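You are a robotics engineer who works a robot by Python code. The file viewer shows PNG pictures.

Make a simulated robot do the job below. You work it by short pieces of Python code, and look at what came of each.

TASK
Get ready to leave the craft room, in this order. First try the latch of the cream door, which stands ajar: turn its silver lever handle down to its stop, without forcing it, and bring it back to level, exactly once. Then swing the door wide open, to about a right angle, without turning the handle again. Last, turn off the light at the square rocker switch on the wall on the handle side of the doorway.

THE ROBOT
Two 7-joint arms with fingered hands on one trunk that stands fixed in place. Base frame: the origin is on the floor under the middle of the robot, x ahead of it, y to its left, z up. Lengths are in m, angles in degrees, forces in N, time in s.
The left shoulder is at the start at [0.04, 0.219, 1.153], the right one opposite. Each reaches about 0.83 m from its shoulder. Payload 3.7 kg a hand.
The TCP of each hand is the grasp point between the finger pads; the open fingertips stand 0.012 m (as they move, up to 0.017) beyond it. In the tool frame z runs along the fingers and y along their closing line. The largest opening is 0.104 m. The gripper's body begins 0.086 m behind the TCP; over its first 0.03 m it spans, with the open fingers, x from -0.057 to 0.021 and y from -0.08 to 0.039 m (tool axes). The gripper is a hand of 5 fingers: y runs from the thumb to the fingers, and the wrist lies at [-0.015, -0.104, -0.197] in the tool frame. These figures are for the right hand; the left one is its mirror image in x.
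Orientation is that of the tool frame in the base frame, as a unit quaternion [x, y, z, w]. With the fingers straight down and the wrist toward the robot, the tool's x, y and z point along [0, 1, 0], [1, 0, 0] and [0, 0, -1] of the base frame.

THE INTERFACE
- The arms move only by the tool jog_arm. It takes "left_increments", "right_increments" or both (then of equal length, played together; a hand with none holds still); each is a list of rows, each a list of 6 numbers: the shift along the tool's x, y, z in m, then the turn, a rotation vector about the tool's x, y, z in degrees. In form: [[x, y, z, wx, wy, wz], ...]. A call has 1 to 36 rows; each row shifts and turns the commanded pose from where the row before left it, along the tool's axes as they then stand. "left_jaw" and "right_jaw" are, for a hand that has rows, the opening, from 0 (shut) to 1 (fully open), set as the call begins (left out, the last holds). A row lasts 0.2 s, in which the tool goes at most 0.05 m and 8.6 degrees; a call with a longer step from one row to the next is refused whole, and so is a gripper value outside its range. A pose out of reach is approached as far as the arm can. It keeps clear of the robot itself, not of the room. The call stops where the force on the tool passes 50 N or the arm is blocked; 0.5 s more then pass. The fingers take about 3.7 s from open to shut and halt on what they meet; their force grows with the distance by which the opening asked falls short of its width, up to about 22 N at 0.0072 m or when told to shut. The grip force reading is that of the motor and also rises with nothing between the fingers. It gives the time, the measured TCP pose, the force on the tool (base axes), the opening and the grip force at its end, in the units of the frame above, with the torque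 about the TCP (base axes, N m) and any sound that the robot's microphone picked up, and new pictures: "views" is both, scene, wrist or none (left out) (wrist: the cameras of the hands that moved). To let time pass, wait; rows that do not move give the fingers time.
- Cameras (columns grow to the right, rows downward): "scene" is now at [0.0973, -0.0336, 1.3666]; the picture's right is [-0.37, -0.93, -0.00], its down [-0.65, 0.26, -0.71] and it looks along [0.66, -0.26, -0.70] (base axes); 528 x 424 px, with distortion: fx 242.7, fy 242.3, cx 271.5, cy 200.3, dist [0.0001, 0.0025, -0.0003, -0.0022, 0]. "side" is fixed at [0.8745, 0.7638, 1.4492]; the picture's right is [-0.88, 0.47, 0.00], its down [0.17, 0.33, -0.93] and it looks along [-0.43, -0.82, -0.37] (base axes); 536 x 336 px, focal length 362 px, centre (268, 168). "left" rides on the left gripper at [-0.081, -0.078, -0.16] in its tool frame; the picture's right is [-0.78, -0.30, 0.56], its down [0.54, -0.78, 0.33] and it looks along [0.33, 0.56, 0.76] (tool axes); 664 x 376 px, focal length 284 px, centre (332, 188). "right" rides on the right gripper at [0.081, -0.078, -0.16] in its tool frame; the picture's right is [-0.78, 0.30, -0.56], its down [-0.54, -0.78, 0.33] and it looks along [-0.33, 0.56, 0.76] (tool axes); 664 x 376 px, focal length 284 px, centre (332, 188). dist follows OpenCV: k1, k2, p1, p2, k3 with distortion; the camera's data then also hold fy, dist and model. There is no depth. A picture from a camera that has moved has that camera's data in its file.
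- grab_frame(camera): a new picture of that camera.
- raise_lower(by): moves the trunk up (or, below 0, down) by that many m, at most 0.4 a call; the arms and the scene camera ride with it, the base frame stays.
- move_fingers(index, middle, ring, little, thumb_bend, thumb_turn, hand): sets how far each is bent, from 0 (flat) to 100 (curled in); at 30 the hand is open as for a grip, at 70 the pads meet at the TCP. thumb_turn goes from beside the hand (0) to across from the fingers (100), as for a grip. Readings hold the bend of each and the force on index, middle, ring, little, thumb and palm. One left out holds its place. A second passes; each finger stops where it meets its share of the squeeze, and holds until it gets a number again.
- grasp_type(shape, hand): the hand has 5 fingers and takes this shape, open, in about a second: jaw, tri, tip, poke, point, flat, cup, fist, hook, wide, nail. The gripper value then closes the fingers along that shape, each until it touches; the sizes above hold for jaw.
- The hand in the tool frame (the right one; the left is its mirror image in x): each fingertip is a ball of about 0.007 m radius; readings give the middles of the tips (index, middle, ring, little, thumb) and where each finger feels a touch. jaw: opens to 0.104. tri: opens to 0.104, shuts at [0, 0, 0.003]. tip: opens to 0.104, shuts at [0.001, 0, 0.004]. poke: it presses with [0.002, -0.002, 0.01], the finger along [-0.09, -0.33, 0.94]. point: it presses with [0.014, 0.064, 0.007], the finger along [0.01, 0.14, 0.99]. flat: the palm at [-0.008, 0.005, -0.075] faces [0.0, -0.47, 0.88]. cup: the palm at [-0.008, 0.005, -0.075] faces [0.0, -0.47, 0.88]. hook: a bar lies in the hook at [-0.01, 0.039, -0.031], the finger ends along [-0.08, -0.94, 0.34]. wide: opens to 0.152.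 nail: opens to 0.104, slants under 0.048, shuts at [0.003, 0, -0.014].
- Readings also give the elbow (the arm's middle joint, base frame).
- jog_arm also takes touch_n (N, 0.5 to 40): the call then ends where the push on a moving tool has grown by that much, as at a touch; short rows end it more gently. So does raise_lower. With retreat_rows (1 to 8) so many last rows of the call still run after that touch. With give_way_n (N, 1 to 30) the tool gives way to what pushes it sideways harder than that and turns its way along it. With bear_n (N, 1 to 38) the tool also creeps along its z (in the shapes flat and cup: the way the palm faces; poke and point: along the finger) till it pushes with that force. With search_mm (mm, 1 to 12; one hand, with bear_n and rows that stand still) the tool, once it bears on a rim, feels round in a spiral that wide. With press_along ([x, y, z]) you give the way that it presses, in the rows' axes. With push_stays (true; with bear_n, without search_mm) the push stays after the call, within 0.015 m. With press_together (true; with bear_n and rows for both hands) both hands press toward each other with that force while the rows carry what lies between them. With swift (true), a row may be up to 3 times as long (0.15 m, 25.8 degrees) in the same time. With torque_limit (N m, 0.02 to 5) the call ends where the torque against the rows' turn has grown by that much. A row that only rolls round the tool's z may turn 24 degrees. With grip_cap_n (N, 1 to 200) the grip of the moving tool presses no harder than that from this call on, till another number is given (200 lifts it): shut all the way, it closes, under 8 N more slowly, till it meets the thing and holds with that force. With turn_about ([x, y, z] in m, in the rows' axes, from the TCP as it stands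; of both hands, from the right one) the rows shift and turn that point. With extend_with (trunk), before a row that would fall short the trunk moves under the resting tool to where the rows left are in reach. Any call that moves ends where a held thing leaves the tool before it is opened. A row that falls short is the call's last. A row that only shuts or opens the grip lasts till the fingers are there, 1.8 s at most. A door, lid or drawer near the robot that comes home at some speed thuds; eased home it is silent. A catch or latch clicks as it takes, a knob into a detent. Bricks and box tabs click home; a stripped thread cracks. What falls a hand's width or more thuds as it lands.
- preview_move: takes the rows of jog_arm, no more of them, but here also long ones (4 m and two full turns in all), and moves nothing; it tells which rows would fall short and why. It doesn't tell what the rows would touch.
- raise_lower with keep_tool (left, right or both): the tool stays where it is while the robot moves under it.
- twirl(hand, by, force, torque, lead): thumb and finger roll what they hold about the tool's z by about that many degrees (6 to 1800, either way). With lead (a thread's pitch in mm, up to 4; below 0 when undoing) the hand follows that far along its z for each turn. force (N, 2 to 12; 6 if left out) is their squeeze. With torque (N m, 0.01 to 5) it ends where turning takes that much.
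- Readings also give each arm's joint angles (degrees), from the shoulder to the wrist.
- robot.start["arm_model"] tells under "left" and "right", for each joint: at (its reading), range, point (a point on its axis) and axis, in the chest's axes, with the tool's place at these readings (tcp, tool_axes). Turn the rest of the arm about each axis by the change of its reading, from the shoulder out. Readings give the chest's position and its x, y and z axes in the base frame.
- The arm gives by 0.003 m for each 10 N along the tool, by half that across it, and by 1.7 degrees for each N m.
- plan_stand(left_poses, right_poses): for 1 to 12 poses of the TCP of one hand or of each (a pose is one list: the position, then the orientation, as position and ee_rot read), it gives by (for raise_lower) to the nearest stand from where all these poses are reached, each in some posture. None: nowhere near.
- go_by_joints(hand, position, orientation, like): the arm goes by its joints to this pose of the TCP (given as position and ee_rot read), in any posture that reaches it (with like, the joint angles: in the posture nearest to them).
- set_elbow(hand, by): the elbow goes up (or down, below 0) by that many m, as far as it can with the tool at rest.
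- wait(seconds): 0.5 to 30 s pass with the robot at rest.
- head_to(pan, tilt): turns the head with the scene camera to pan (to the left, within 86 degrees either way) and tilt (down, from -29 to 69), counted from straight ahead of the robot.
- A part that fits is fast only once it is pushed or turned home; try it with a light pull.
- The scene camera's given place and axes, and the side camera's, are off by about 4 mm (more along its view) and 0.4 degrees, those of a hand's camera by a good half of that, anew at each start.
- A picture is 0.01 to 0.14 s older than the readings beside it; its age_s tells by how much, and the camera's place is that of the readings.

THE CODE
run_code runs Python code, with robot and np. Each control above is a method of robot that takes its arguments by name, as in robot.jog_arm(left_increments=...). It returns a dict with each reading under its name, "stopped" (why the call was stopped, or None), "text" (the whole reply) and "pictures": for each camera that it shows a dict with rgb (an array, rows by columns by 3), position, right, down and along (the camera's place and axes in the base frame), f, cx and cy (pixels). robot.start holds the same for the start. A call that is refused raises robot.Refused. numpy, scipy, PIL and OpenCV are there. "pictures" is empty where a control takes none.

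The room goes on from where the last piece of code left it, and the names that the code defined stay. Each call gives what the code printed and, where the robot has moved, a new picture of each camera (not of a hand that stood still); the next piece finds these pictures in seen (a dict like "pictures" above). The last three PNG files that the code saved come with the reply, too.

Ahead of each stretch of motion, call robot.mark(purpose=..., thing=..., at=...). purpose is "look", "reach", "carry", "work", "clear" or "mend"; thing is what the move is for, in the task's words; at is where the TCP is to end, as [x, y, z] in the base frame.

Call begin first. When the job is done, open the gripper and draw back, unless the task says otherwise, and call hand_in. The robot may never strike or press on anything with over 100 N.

Request:
begin()

```text
The code runs in /workdir/runs/start0.
t: 0.0
left_position: [0.3569, -0.0574, 1.3154]
left_ee_rot: [0.707, 0.707, 0.0, 0.0]
left_wrist_force: [0.1, -0.6, 0.2]
left_ft_torque: [0.0, -0.02, 0.04]
left_grip_width: 0.1036
left_grip_force: 0.1
left_shape: jaw
left_bend: [30.0, 30.0, 30.0, 30.0, 30.0, 97.0]
left_finger forces: [0.0, 0.1, 0.1, 0.0, 0.0, 0.0]
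left_fingertips: [[-0.0062, 0.0579, 0.0034], [0.011, 0.0595, 0.0038], [0.0279, 0.0605, 0.0001], [0.0434, 0.0573, -0.0186], [-0.0002, -0.0591, 0.0018]]
left_joint angles: [139.2, 5.4, -75.7, 80.6, 100.0, -106.9, 78.3]
left_elbow: [0.2436, 0.2297, 1.3962]
right_position: [0.3155, -0.4216, 1.374]
right_ee_rot: [0.708, 0.707, 0.0, -0.001]
right_wrist_force: [-0.3, 0.0, 0.1]
right_ft_torque: [-0.02, -0.01, -0.01]
right_grip_width: 0.1038
right_grip_force: 0.1
right_shape: jaw
right_bend: [30.0, 30.0, 30.0, 30.0, 30.0, 97.0]
right_finger forces: [0.0, 0.1, 0.0, 0.1, 0.0, 0.0]
right_fingertips: [[0.0066, 0.0582, 0.003], [-0.011, 0.0595, 0.0039], [-0.028, 0.0596, -0.0005], [-0.0436, 0.0566, -0.0193], [0.0004, -0.0586, 0.0027]]
right_joint angles: [13.4, 129.8, 29.1, 77.4, 125.3, -96.9, 7.9]
right_elbow: [0.0049, -0.4591, 1.3656]
trunk travel left (down, up): [-0.39, 0.081]
chest position: [-0.0002, -0.0027, 1.1531]
chest axes: [[1.0, -0.0002, -0.0005], [0.0002, 1.0, 0.002], [0.0005, -0.002, 1.0]]
head pan, tilt: [-21.9, 44.5]
at 0 s; pictures: scene, right, left, side
```

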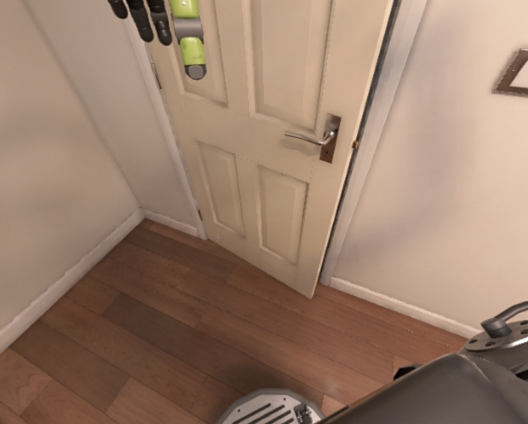

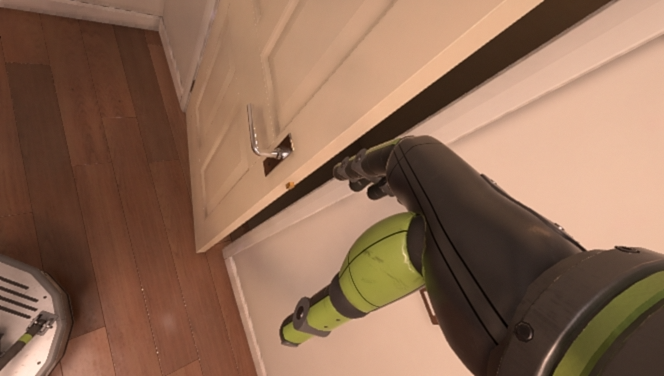

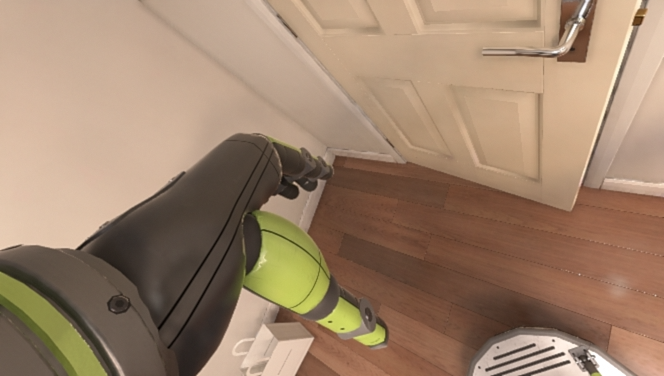

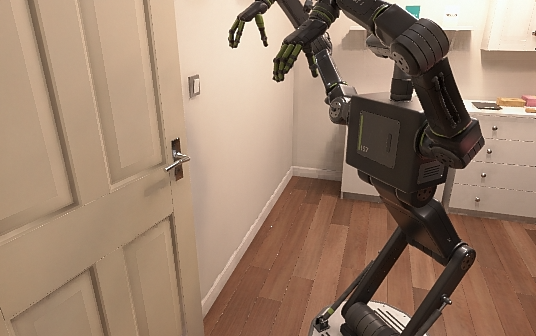

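```python
import numpy as np, cv2, json
from PIL import Image
S=robot.start
print(S.keys())
for k,p in S['pictures'].items():
    print(k,{a:(b if a!='rgb' else b.shape) for a,b in p.items()})
print(json.dumps(S['arm_model'],default=str))
P0=S['pictures']
def up(p,name,box=None,s=3):
    im=Image.fromarray(p['rgb'] if isinstance(p,dict) else p)
    if box: im=im.crop(box)
    im.resize((im.width*s,im.height*s),Image.BICUBIC).save(name)
up(P0['scene'],'a.png');up(P0['side'],'b.png');up(P0['left'],'c.png',s=2)
```

```text
dict_keys(['stopped', 'text', 't', 'left_position', 'left_ee_rot', 'left_wrist_force', 'left_ft_torque', 'left_grip_width', 'left_grip_force', 'left_shape', 'left_bend', 'left_finger forces', 'left_fingertips', 'left_joint angles', 'left_elbow', 'right_position', 'right_ee_rot', 'right_wrist_force', 'right_ft_torque', 'right_grip_width', 'right_grip_force', 'right_shape', 'right_bend', 'right_finger forces', 'right_fingertips', 'right_joint angles', 'right_elbow', 'trunk travel left (down, up)', 'chest position', 'chest axes', 'head pan, tilt', 'pictures', 'arm_model'])
scene {'position': array([ 0.0973, -0.0336,  1.3666]), 'right': array([-0.3737, -0.9276, -0.0017]), 'down': array([-0.651 ,  0.2636, -0.7118]), 'along': array([ 0.6607, -0.2649, -0.7023]), 'f': 242.7, 'cx': 271.5, 'cy': 200.3, 'fy': 242.3, 'dist': array([ 0.0001,  0.0025, -0.0003, -0.0022,  0.    ]), 'model': 'radial', 'age_s': 0.045, 'rgb': (424, 528, 3)}
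right {'position': array([ 0.2366, -0.3407,  1.534 ]), 'right': array([ 0.2954, -0.7769,  0.556 ]), 'down': array([-0.7778, -0.5336, -0.3323]), 'along': array([ 0.5548, -0.3343, -0.7618]), 'f': 284.0, 'cx': 332.0, 'cy': 188.0, 'age_s': 0.037, 'rgb': (376, 664, 3)}
left {'position': array([ 0.2776, -0.1363,  1.4741]), 'right': array([-0.2972, -0.7753, -0.5572]), 'down': array([-0.777 ,  0.5355, -0.3306]), 'along': array([ 0.5548,  0.3348, -0.7617]), 'f': 284.0, 'cx': 332.0, 'cy': 188.0, 'age_s': 0.037, 'rgb': (376, 664, 3)}
side {'position': array([0.8745, 0.7638, 1.4492]), 'right': array([-0.8839,  0.4677,  0.    ]), 'down': array([ 0.1747,  0.3302, -0.9276]), 'along': array([-0.4338, -0.8199, -0.3736]), 'f': 361.7, 'cx': 268.0, 'cy': 168.0, 'age_s': 0.021, 'rgb': (336, 536, 3)}
{"left": {"at": [139.24, 5.44, -75.72, 80.63, 100.0, -106.89, 78.25], "range": [[-66.0, 170.0], [-23.0, 147.0], [-147.0, 147.0], [2.0, 144.0], [-164.0, 164.0], [-115.0, 115.0], [-172.0, 172.0]], "point": [[0.0394, 0.1529, 0.0003], [0.0394, 0.2214, 0.0002], [0.1012, 0.2306, 0.0719], [0.2429, 0.2327, 0.2441], [0.2543, 0.1501, 0.2912], [0.2504, -0.0362, 0.3613], [0.2836, -0.0364, 0.3174]], "axis": [[0.0, -1.0, 0.002], [-0.7578, 0.0013, 0.6525], [-0.6495, -0.0963, -0.7542], [0.7497, -0.2468, -0.6141], [0.0195, 0.9357, -0.3522], [-0.7816, -0.2054, -0.5889], [-0.6022, 0.0026, 0.7983]], "slides": [false, false, false, false, false, false, false], "tcp": [0.355, -0.0519, 0.1642], "tool_axes": [[0.0001, 1.0, -0.0032], [1.0, -0.0001, 0.0005], [0.0005, -0.0032, -1.0]]}, "right": {"at": [13.42, 129.82, 29.07, 77.4, 125.29, -96.92, 7.9], "range": [[-66.0, 170.0], [-23.0, 147.0], [-147.0, 147.0], [2.0, 144.0], [-164.0, 164.0], [-115.0, 115.0], [-172.0, 172.0]], "point": [[0.0394, -0.1483, 0.0009], [0.0394, -0.2168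, 0.001], [0.0253, -0.2898, 0.0604], [0.0074, -0.4538, 0.2104], [0.068, -0.4573, 0.2846], [0.2098, -0.4299, 0.4216], [0.2429, -0.43, 0.3777]], "axis": [[0.0, -1.0, 0.002], [-0.9726, -0.0005, -0.2326], [-0.1489, -0.7669, 0.6243], [-0.6287, 0.5607, 0.5388], [0.7124, 0.1375, 0.6882], [0.1088, -0.9904, 0.0853], [0.6024, -0.0026, -0.7982]], "slides": [false, false, false, false, false, false, false], "tcp": [0.3144, -0.4155, 0.2244], "tool_axes": [[0.001, 1.0, -0.0025], [1.0, -0.001, 0.0007], [0.0007, -0.0025, -1.0]]}}
at 0 s; pictures: a.png, b.png, c.png
```

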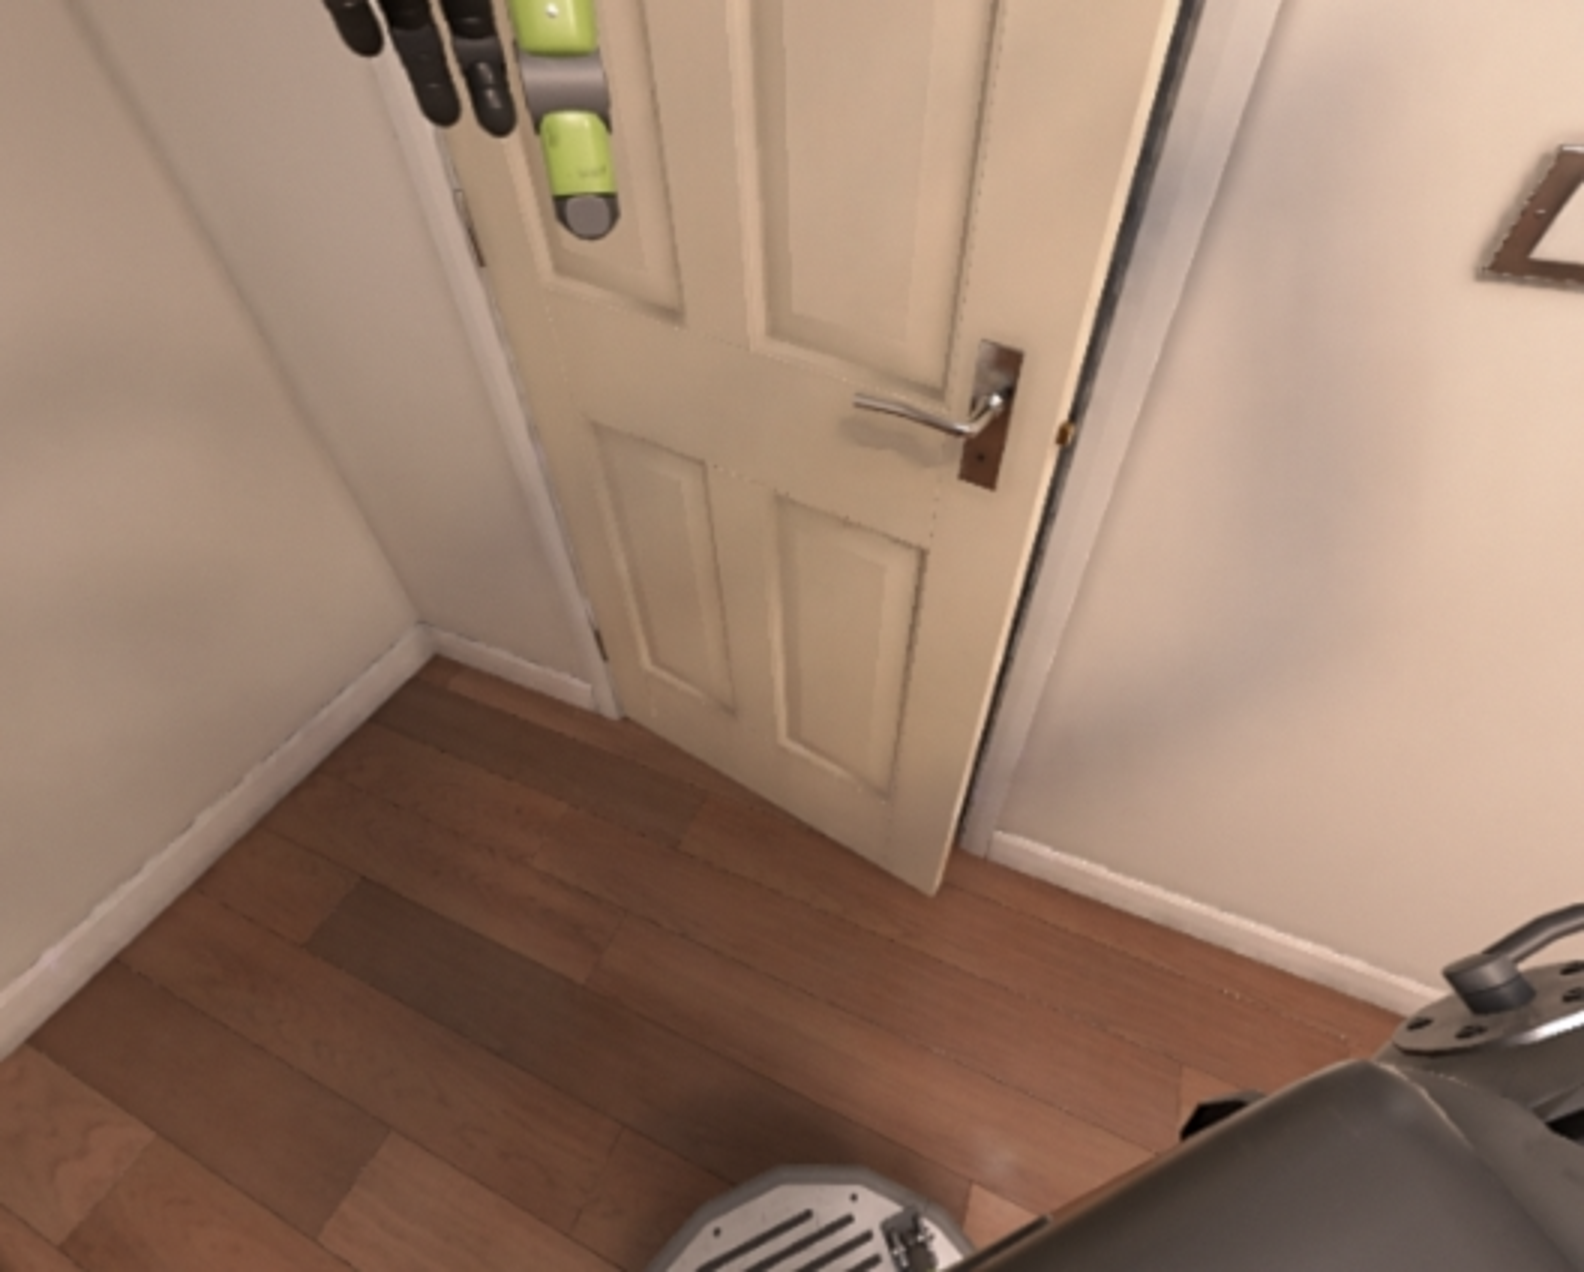

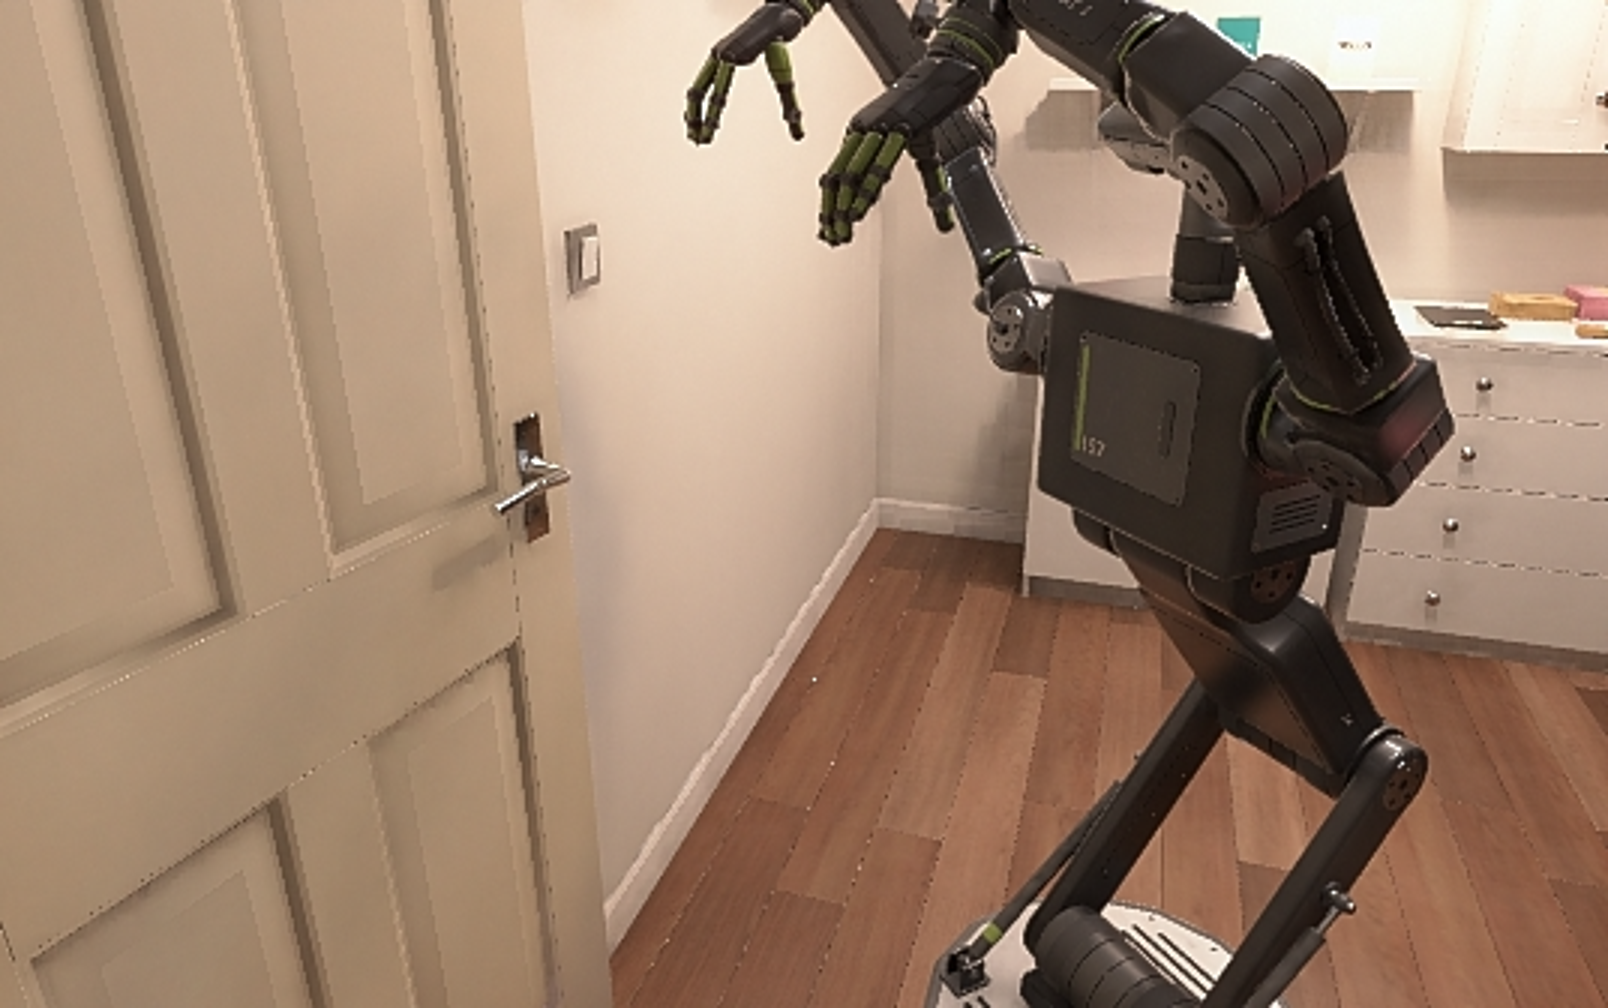

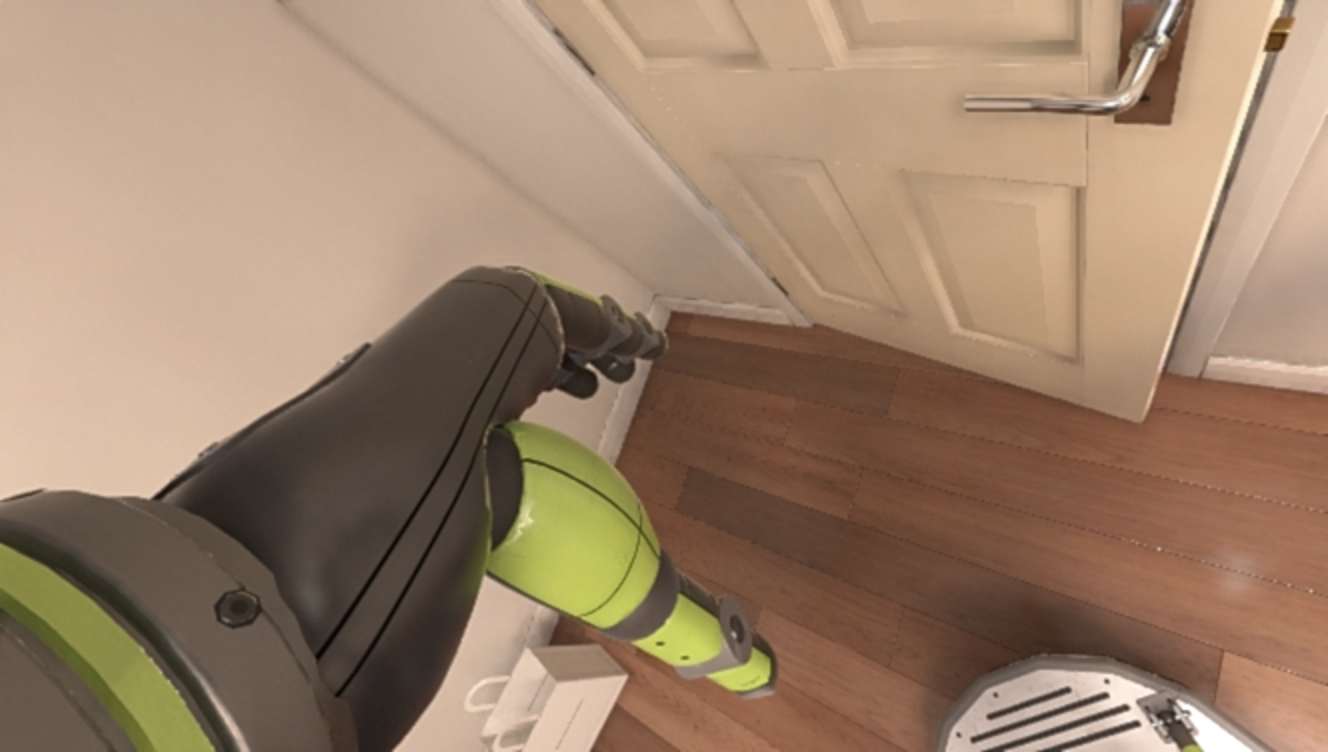

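```python
from scipy.spatial.transform import Rotation as Rot
from PIL import ImageDraw
def ray(p,u,v):
    fx=p['f'];fy=p.get('fy',fx)
    if 'dist' in p:
        K=np.array([[fx,0,p['cx']],[0,fy,p['cy']],[0,0,1.]])
        x,y=cv2.undistortPoints(np.array([[[u,v]]],float),K,np.array(p['dist'],float)).ravel()
    else: x,y=(u-p['cx'])/fx,(v-p['cy'])/fy
    d=x*np.array(p['right'])+y*np.array(p['down'])+np.array(p['along'])
    return np.array(p['position'],float),d/np.linalg.norm(d)
def proj(p,X):
    X=np.atleast_2d(np.array(X,float))-p['position']
    c=np.stack([X@p['right'],X@p['down'],X@p['along']],1)
    fx=p['f'];fy=p.get('fy',fx)
    K=np.array([[fx,0,p['cx']],[0,fy,p['cy']],[0,0,1.]])
    uv,_=cv2.projectPoints(c,np.zeros(3),np.zeros(3),K,np.array(p.get('dist',np.zeros(5)),float))
    return uv.reshape(-1,2)
def tri(obs):
    A=np.zeros((3,3));b=np.zeros(3)
    for p,u,v in obs:
        o,d=ray(p,u,v);M=np.eye(3)-np.outer(d,d);A+=M;b+=M@o
    X=np.linalg.solve(A,b)
    return X,[np.round(proj(p,X)[0]-[u,v],1).tolist() for p,u,v in obs]
def onz(p,u,v,z=0):
    o,d=ray(p,u,v);return o+d*(z-o[2])/d[2]
def crop(p,box,s=8,pts=None,grid=10):
    im=Image.fromarray(p['rgb']).crop(box);im=im.resize((im.width*s,im.height*s),Image.BICUBIC)
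    d=ImageDraw.Draw(im)
    if grid:
        for u in range((box[0]//grid+1)*grid,box[2],grid):
            x=(u-box[0]+.5)*s;d.line([x,0,x,8],fill='blue');d.text((x-8,9),str(u),fill='blue')
        for v in range((box[1]//grid+1)*grid,box[3],grid):
            y=(v-box[1]+.5)*s;d.line([0,y,8,y],fill='blue');d.text((10,y-5),str(v),fill='blue')
        for u in range((box[0]//grid+1)*grid,box[2],grid):
            for v in range((box[1]//grid+1)*grid,box[3],grid):
                x=(u-box[0]+.5)*s;y=(v-box[1]+.5)*s;d.ellipse([x-1,y-1,x+1,y+1],fill='blue')
    if pts is not None:
        for u,v in proj(p,pts):
            x=(u-box[0]+.5)*s;y=(v-box[1]+.5)*s;d.ellipse([x-2,y-2,x+2,y+2],fill='red')
    return im
def cat(ims,name):
    W=sum(i.width for i in ims);H=max(i.height for i in ims)
    o=Image.new('RGB',(W,H));x=0
    for i in ims:o.paste(i,(x,0));x+=i.width
    o.save(name)
cat([crop(P0['scene'],(275,100,370,175)),crop(P0['side'],(145,120,210,195),10)],'a.png')
cat([crop(P0['left'],(470,0,664,80),7)],'b.png')
cat([crop(P0['right'],(230,90,320,200),8),crop(P0['side'],(175,62,215,110),14)],'c.png')
```

```text
at 0 s; pictures: a.png, b.png, c.png
```

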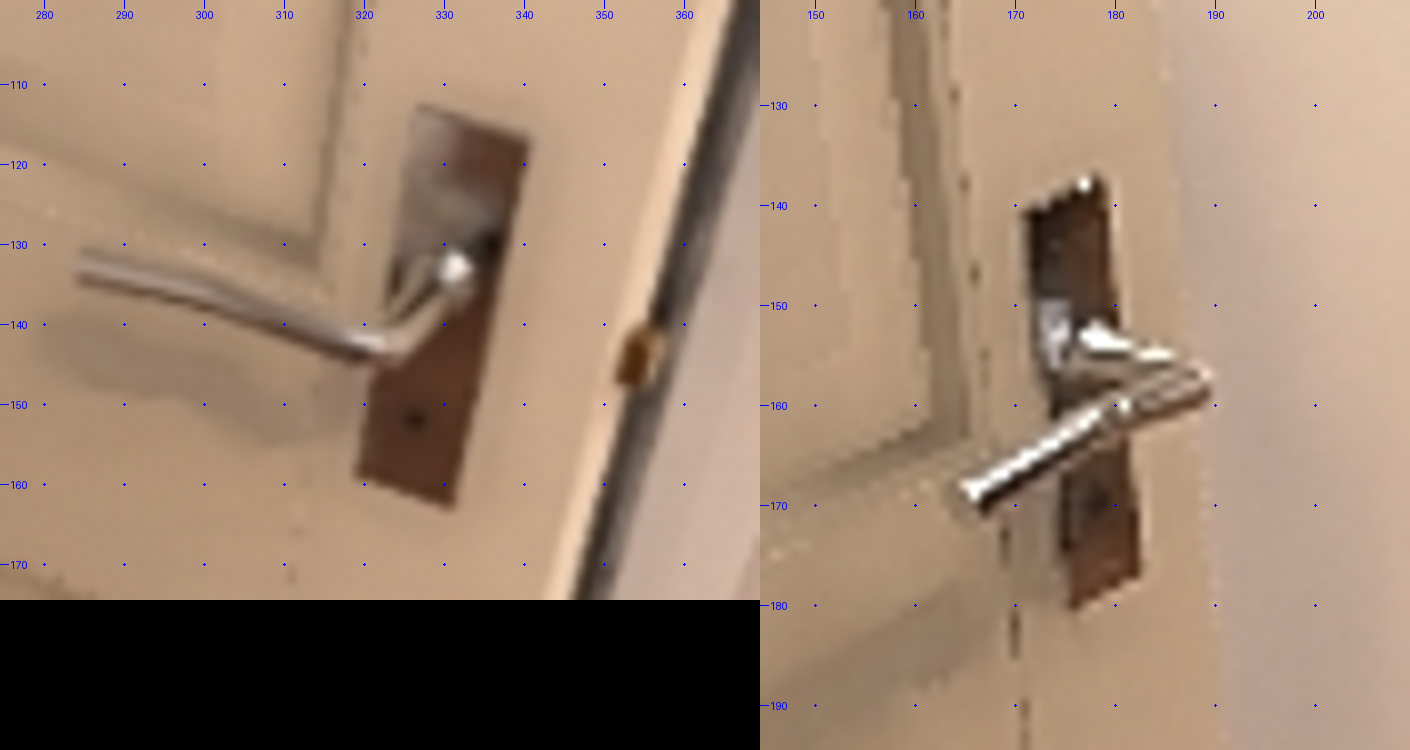

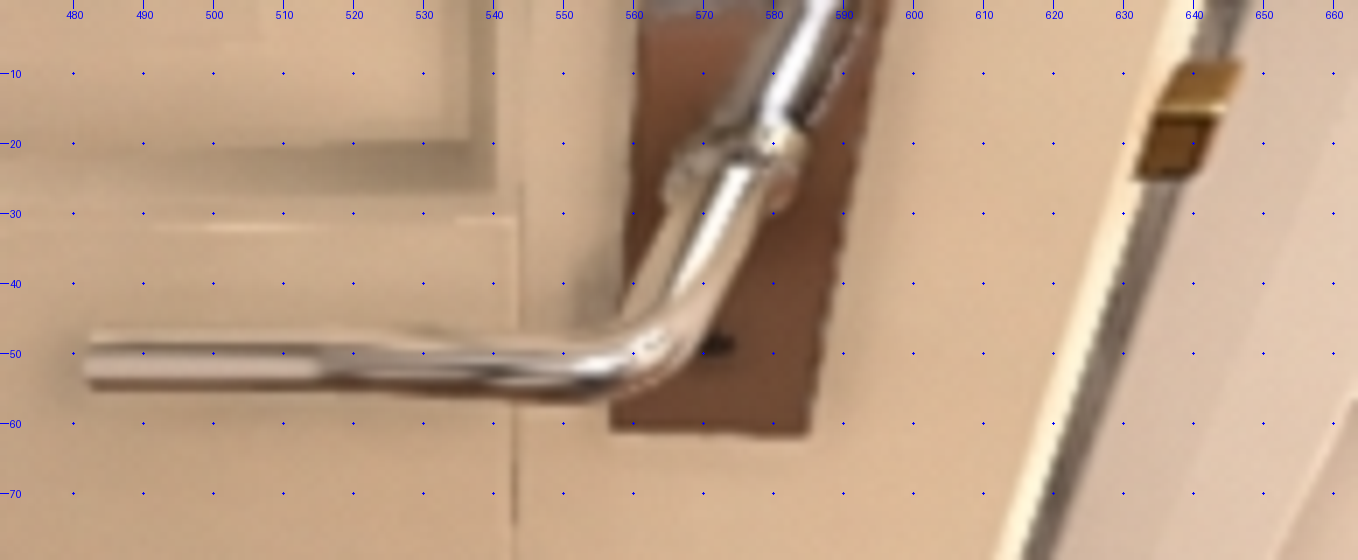

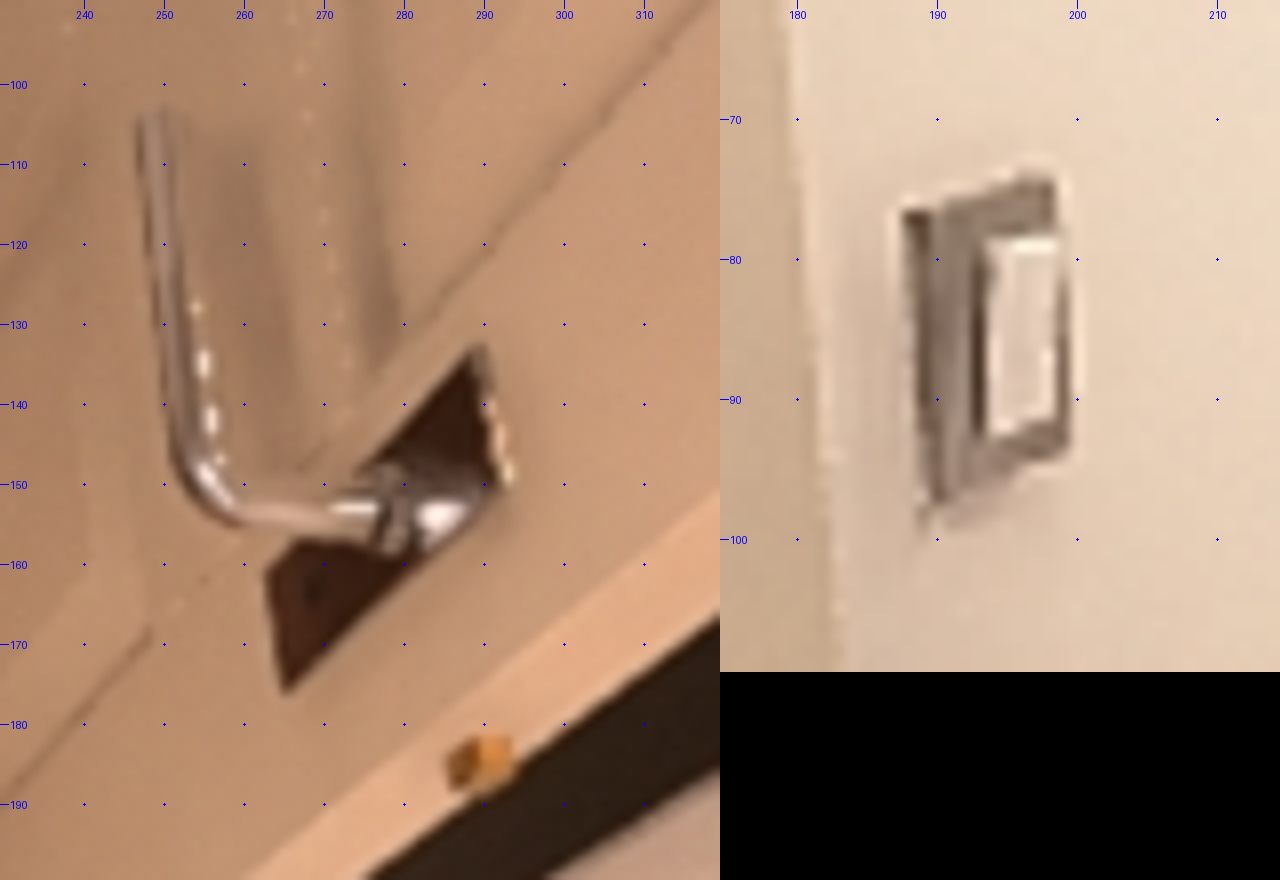

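```python
np.set_printoptions(precision=4,suppress=True,linewidth=160)
sc,sd,L,R=P0['scene'],P0['side'],P0['left'],P0['right']
F={
'tip':[(sc,284.3,132.7),(sd,165.7,169.2),(L,482,51),(R,249.3,103.5)],
'plateBL':[(sc,318.8,158.7),(sd,175.7,180.6),(L,556.5,61.3),(R,262.5,161)],
'plateBR':[(sc,331.2,163.2),(sd,182.7,177),(L,585,62),(R,265,176.3)],
'plateTL':[(sc,326.7,112.5),(sd,171.3,140.4),(R,289.3,132.5)],
'plateTR':[(sc,341,117),(sd,178.9,137.5),(R,292.5,150.5)],
'key':[(sc,326.4,151.8),(sd,178.4,169.3),(L,571.7,48.8),(R,268.5,163.5)],
'root':[(sc,330,133),(sd,176.5,153.3),(L,575,23),(R,279,153.5)],
'bend':[(sc,322,142.5),(sd,187.5,157.3),(L,561,50),(R,255.5,150.5)],
'latch':[(sc,354.3,144),(L,639,16.5),(R,289.5,185)],
'doorBR':[(sc,311,298),(L,570.5,210.5),(R,196,253)],
'hingeMid':[(sc,156.5,75.5),(L,287,25.5)],
'hingeLow':[(sc,200,214.5),(L,390,142.5),(R,192,86)],
'swBL':[(sc,493.5,91.5),(sd,190.4,97.5)],
'swTL':[(sc,520.5,49.5),(sd,189.5,76.6)],
}
X={}
for k,o in F.items():
    X[k],e=tri(o);print(k,X[k],e)
for n,p,u,v in [('doorBR',sc,311,298),('doorBR',L,570.5,210.5),('doorBL',sc,208,238.5),('doorBL',L,406,161.5),('corner',sc,145,218),('corner',L,335,156),('leftwall',sc,0,353),('rwall',sc,330,286),('rwall',sc,468,338),('base',sc,270,388)]:
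    print(n,onz(p,u,v))
up(R,'a.png',s=2)
cat([crop(sc,(480,35,528,105),10),crop(R,(400,270,460,340),10)],'b.png')
```

```text
tip [ 0.6687 -0.3059  1.0214] [[1.1, -1.7], [0.0, 1.3], [0.4, -0.8], [-1.9, -0.1]]
plateBL [ 0.6197 -0.4026  0.9356] [[0.7, -0.8], [0.3, 0.9], [0.6, -1.4], [-1.2, -0.3]]
plateBR [ 0.5881 -0.4269  0.9336] [[0.5, -0.9], [0.3, 0.8], [0.4, -1.3], [-1.0, 0.1]]
plateTL [ 0.6205 -0.4048  1.082 ] [[0.9, -0.9], [0.1, 0.7], [-0.6, -0.5]]
plateTR [ 0.5883 -0.4284  1.0804] [[0.9, -1.2], [0.2, 0.9], [-0.5, -0.4]]
key [ 0.6027 -0.4137  0.9691] [[0.9, -1.1], [0.7, 1.3], [0.8, -1.7], [-0.9, -0.6]]
root [ 0.6026 -0.4143  1.0277] [[0.9, -0.4], [1.0, 1.4], [1.4, -3.7], [-0.8, -1.2]]
bend [ 0.5768 -0.3731  1.0235] [[0.5, -1.1], [0.9, 1.1], [-0.6, -0.9], [0.2, 0.0]]
latch [ 0.5667 -0.4756  0.9973] [[0.1, 0.2], [-0.3, -0.8], [-0.3, 0.1]]
doorBR [ 0.5614 -0.4577  0.0071] [[-0.4, -0.1], [0.5, -0.0], [-0.0, 0.1]]
hingeMid [ 1.2005 -0.0008  1.0485] [[0.7, 0.3], [-0.8, 0.2]]
hingeLow [1.2136 0.001  0.2323] [[0.2, 0.1], [-0.2, -0.2], [-0.2, 0.0]]
swBL [ 0.4479 -0.7429  1.1501] [[1.1, -1.9], [0.3, 1.0]]
swTL [ 0.4457 -0.7408  1.2367] [[1.5, -2.3], [0.2, 1.0]]
doorBR [ 0.5624 -0.4616  0.    ]
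doorBR [ 0.5636 -0.4578  0.    ]
doorBL [ 1.1983 -0.0019  0.    ]
doorBL [1.2028 0.0031 0.    ]
corner [1.5617 0.3946 0.    ]
corner [ 1.5678  0.4011 -0.    ]
leftwall [0.8935 1.0681 0.    ]
rwall [ 0.5837 -0.6001  0.    ]
rwall [ 0.0803 -1.1043  0.    ]
base [ 0.2699 -0.0949  0.    ]
at 0 s; pictures: a.png, b.png
```

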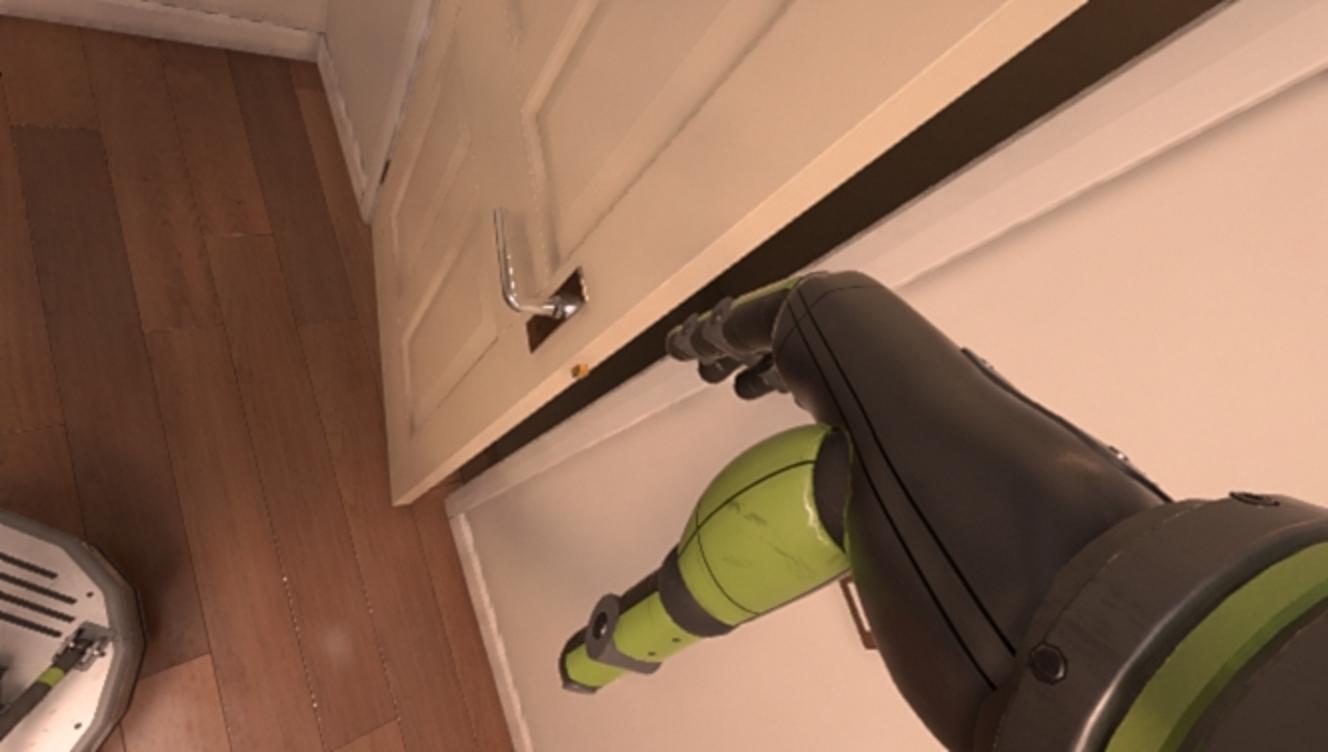

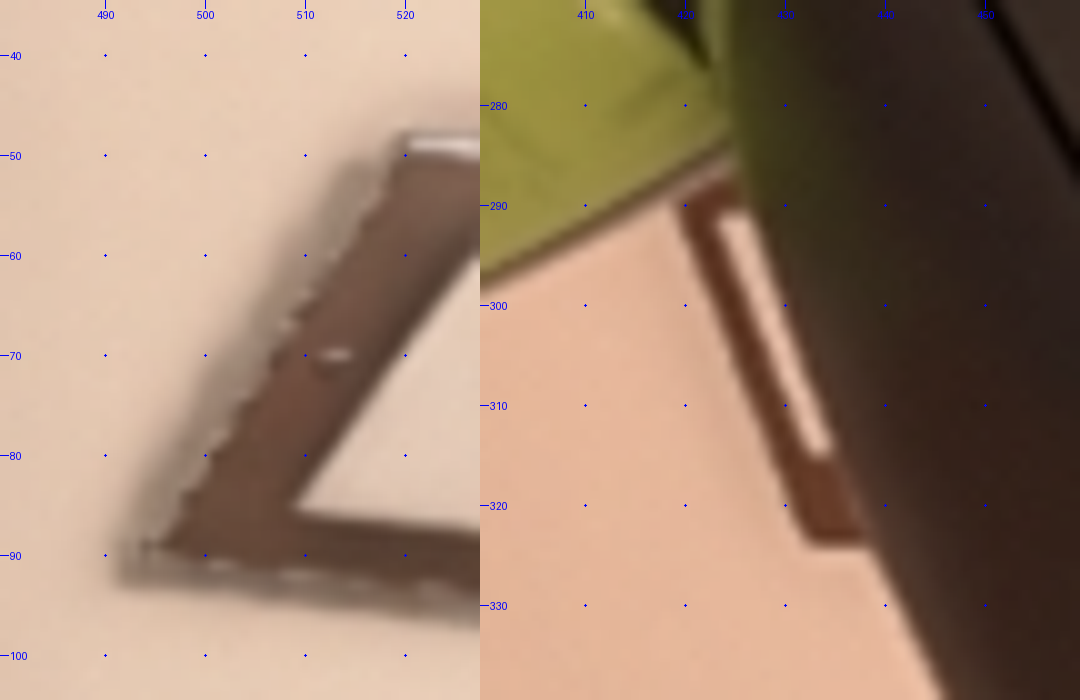

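```python
from scipy.optimize import least_squares
cams={'sc':sc,'sd':sd,'L':L,'R':R}
def adj(p,d):
    q=dict(p);Rr=Rot.from_rotvec(d[3:]).as_matrix()
    q['position']=p['position']+d[:3]
    for k in('right','down','along'):q[k]=Rr@p[k]
    return q
names=[k for k in F if k not in('root','bend')]
cid={id(v):i for i,v in enumerate(cams.values())}
def res(x):
    cs=[adj(p,x[6*i:6*i+6]) for i,p in enumerate(cams.values())]
    r=[]
    for j,k in enumerate(names):
        for p,u,v in F[k]:
            r+=list((proj(cs[cid[id(p)]],x[24+3*j:27+3*j])[0]-[u+.5,v+.5])/0.5)
    for i in range(4):
        s=1 if i<2 else .6
        r+=list(x[6*i:6*i+3]/(.003*s))+list(x[6*i+3:6*i+6]/np.radians(.3*s))
    a=24+3*names.index('hingeMid');b=24+3*names.index('hingeLow')
    r+=list((x[a:a+2]-x[b:b+2])/.001)
    return np.array(r)
x0=np.r_[np.zeros(24),np.concatenate([X[k] for k in names])]
o=least_squares(res,x0);print(o.cost)
CAL={k:o.x[6*i:6*i+6] for i,k in enumerate(cams)}
for k,v in CAL.items():print(k,v[:3],np.degrees(v[3:]))
XB={k:o.x[24+3*j:27+3*j] for j,k in enumerate(names)}
ca={id(p):adj(p,CAL[k]) for k,p in cams.items()}
for k in('root','bend'):XB[k]=tri([(ca[id(p)],u+.5,v+.5) for p,u,v in F[k]])[0]
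H=np.r_[XB['hingeLow'][:2],0]
def axes(a):
    t=np.radians(225-a);e=np.array([np.cos(t),np.sin(t),0]);n=np.array([np.sin(t),-np.cos(t),0]);return e,n
d=XB['doorBR']-H;a0=225-np.degrees(np.arctan2(d[1],d[0]))%360;print('a0',a0,H)
e,n=axes(a0)
for k,v in XB.items():print(k,v,'door frame',np.array([(v-H)@e,(v-H)@n,v[2]]))
AM=S['arm_model']
def fk(side,q,chest=np.array(S['chest position'])):
    m=AM[side];Rr=np.eye(3);t=np.zeros(3);pts=[]
    for i in range(7):
        p=np.array(m['point'][i]);ax=np.array(m['axis'][i]);ax=ax/np.linalg.norm(ax)
        pts.append(Rr@p+t+chest)
        Ri=Rot.from_rotvec(ax*np.radians(q[i]-m['at'][i])).as_matrix()
        t=t+Rr@(p-Ri@p);Rr=Rr@Ri
    return Rr@np.array(m['tcp'])+t+chest,Rr@np.array(m['tool_axes']).T,np.array(pts)
for el in(2,10,20,30,40,60,144):
    p,Rm,pts=fk('left',[0,0,0,el,0,0,0]);print(el,np.linalg.norm(pts[5]-pts[1]))
print(fk('left',[0,0,0,90,0,0,0]))
```

```text
7.834830344724778
sc [ 0.0024 -0.001  -0.0005] [ 0.0475 -0.0724 -0.2125]
sd [ 0.0009  0.0002 -0.0006] [ 0.1989 -0.104   0.0542]
L [-0.0001 -0.0003  0.0011] [-0.0902  0.004  -0.0052]
R [-0.0011  0.0006 -0.0007] [0.0411 0.0915 0.1555]
a0 9.37259228939817 [ 1.1867 -0.0058  0.    ]
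tip [ 0.6705 -0.3077  1.017 ] door frame [0.5955 0.0553 1.017 ]
plateBL [ 0.621  -0.405   0.9301] door frame [0.6924 0.0051 0.9301]
plateBR [ 0.5891 -0.4296  0.9282] door frame [0.7327 0.0036 0.9282]
plateTL [ 0.6211 -0.4062  1.0776] door frame [0.693  0.004  1.0776]
plateTR [ 0.589  -0.4299  1.0757] door frame [0.7329 0.0035 1.0757]
key [ 0.6039 -0.416   0.9636] door frame [0.7127 0.006  0.9636]
latch [ 0.5635 -0.4751  0.9996] door frame [ 0.78   -0.0184  0.9996]
doorBR [ 0.5566 -0.4574  0.0167] door frame [0.7753 0.     0.0167]
hingeMid [ 1.1867 -0.0058  1.0529] door frame [0.     0.     1.0529]
hingeLow [ 1.1867 -0.0058  0.2602] door frame [0.     0.     0.2602]
swBL [ 0.4478 -0.7481  1.1437] door frame [ 1.033  -0.173   1.1437]
swTL [ 0.4454 -0.7451  1.231 ] door frame [ 1.0332 -0.1691  1.231 ]
root [ 0.6039 -0.4167  1.023 ] door frame [0.7131 0.0056 1.023 ]
bend [ 0.5779 -0.3752  1.0188] door frame [0.71   0.0544 1.0188]
2 0.6105712998052608
10 0.6111337652349866
20 0.6076576626912101
30 0.5995644910379335
40 0.5869161566672163
60 0.5483753327838081
144 0.22771056991829663
(array([0.5725, 0.2031, 0.7811]), array([[-0.    ,  0.6014,  0.799 ],
       [ 1.    ,  0.0016, -0.0012],
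       [-0.002 ,  0.799 , -0.6014]]), array([[0.0392, 0.1502, 1.1534],
       [0.0392, 0.2187, 1.1532],
       [0.0392, 0.2186, 1.0581],
       [0.0594, 0.2181, 0.836 ],
       [0.153 , 0.2181, 0.8161],
       [0.3521, 0.2181, 0.8162],
       [0.4072, 0.2181, 0.8163]]))
at 0 s; pictures: none, as the robot has not moved
```

```python
cat([crop(sc,(135,195,225,250),8),crop(L,(320,130,420,175),8)],'a.png')
cat([crop(sc,(295,265,345,310),10),crop(L,(555,170,615,220),8),crop(R,(180,225,240,270),8)],'b.png')
cat([crop(R,(145,0,215,125),6),crop(sc,(140,50,175,100),12),crop(L,(265,5,310,50),12)],'c.png')
```

```text
at 0 s; pictures: a.png, b.png, c.png
```

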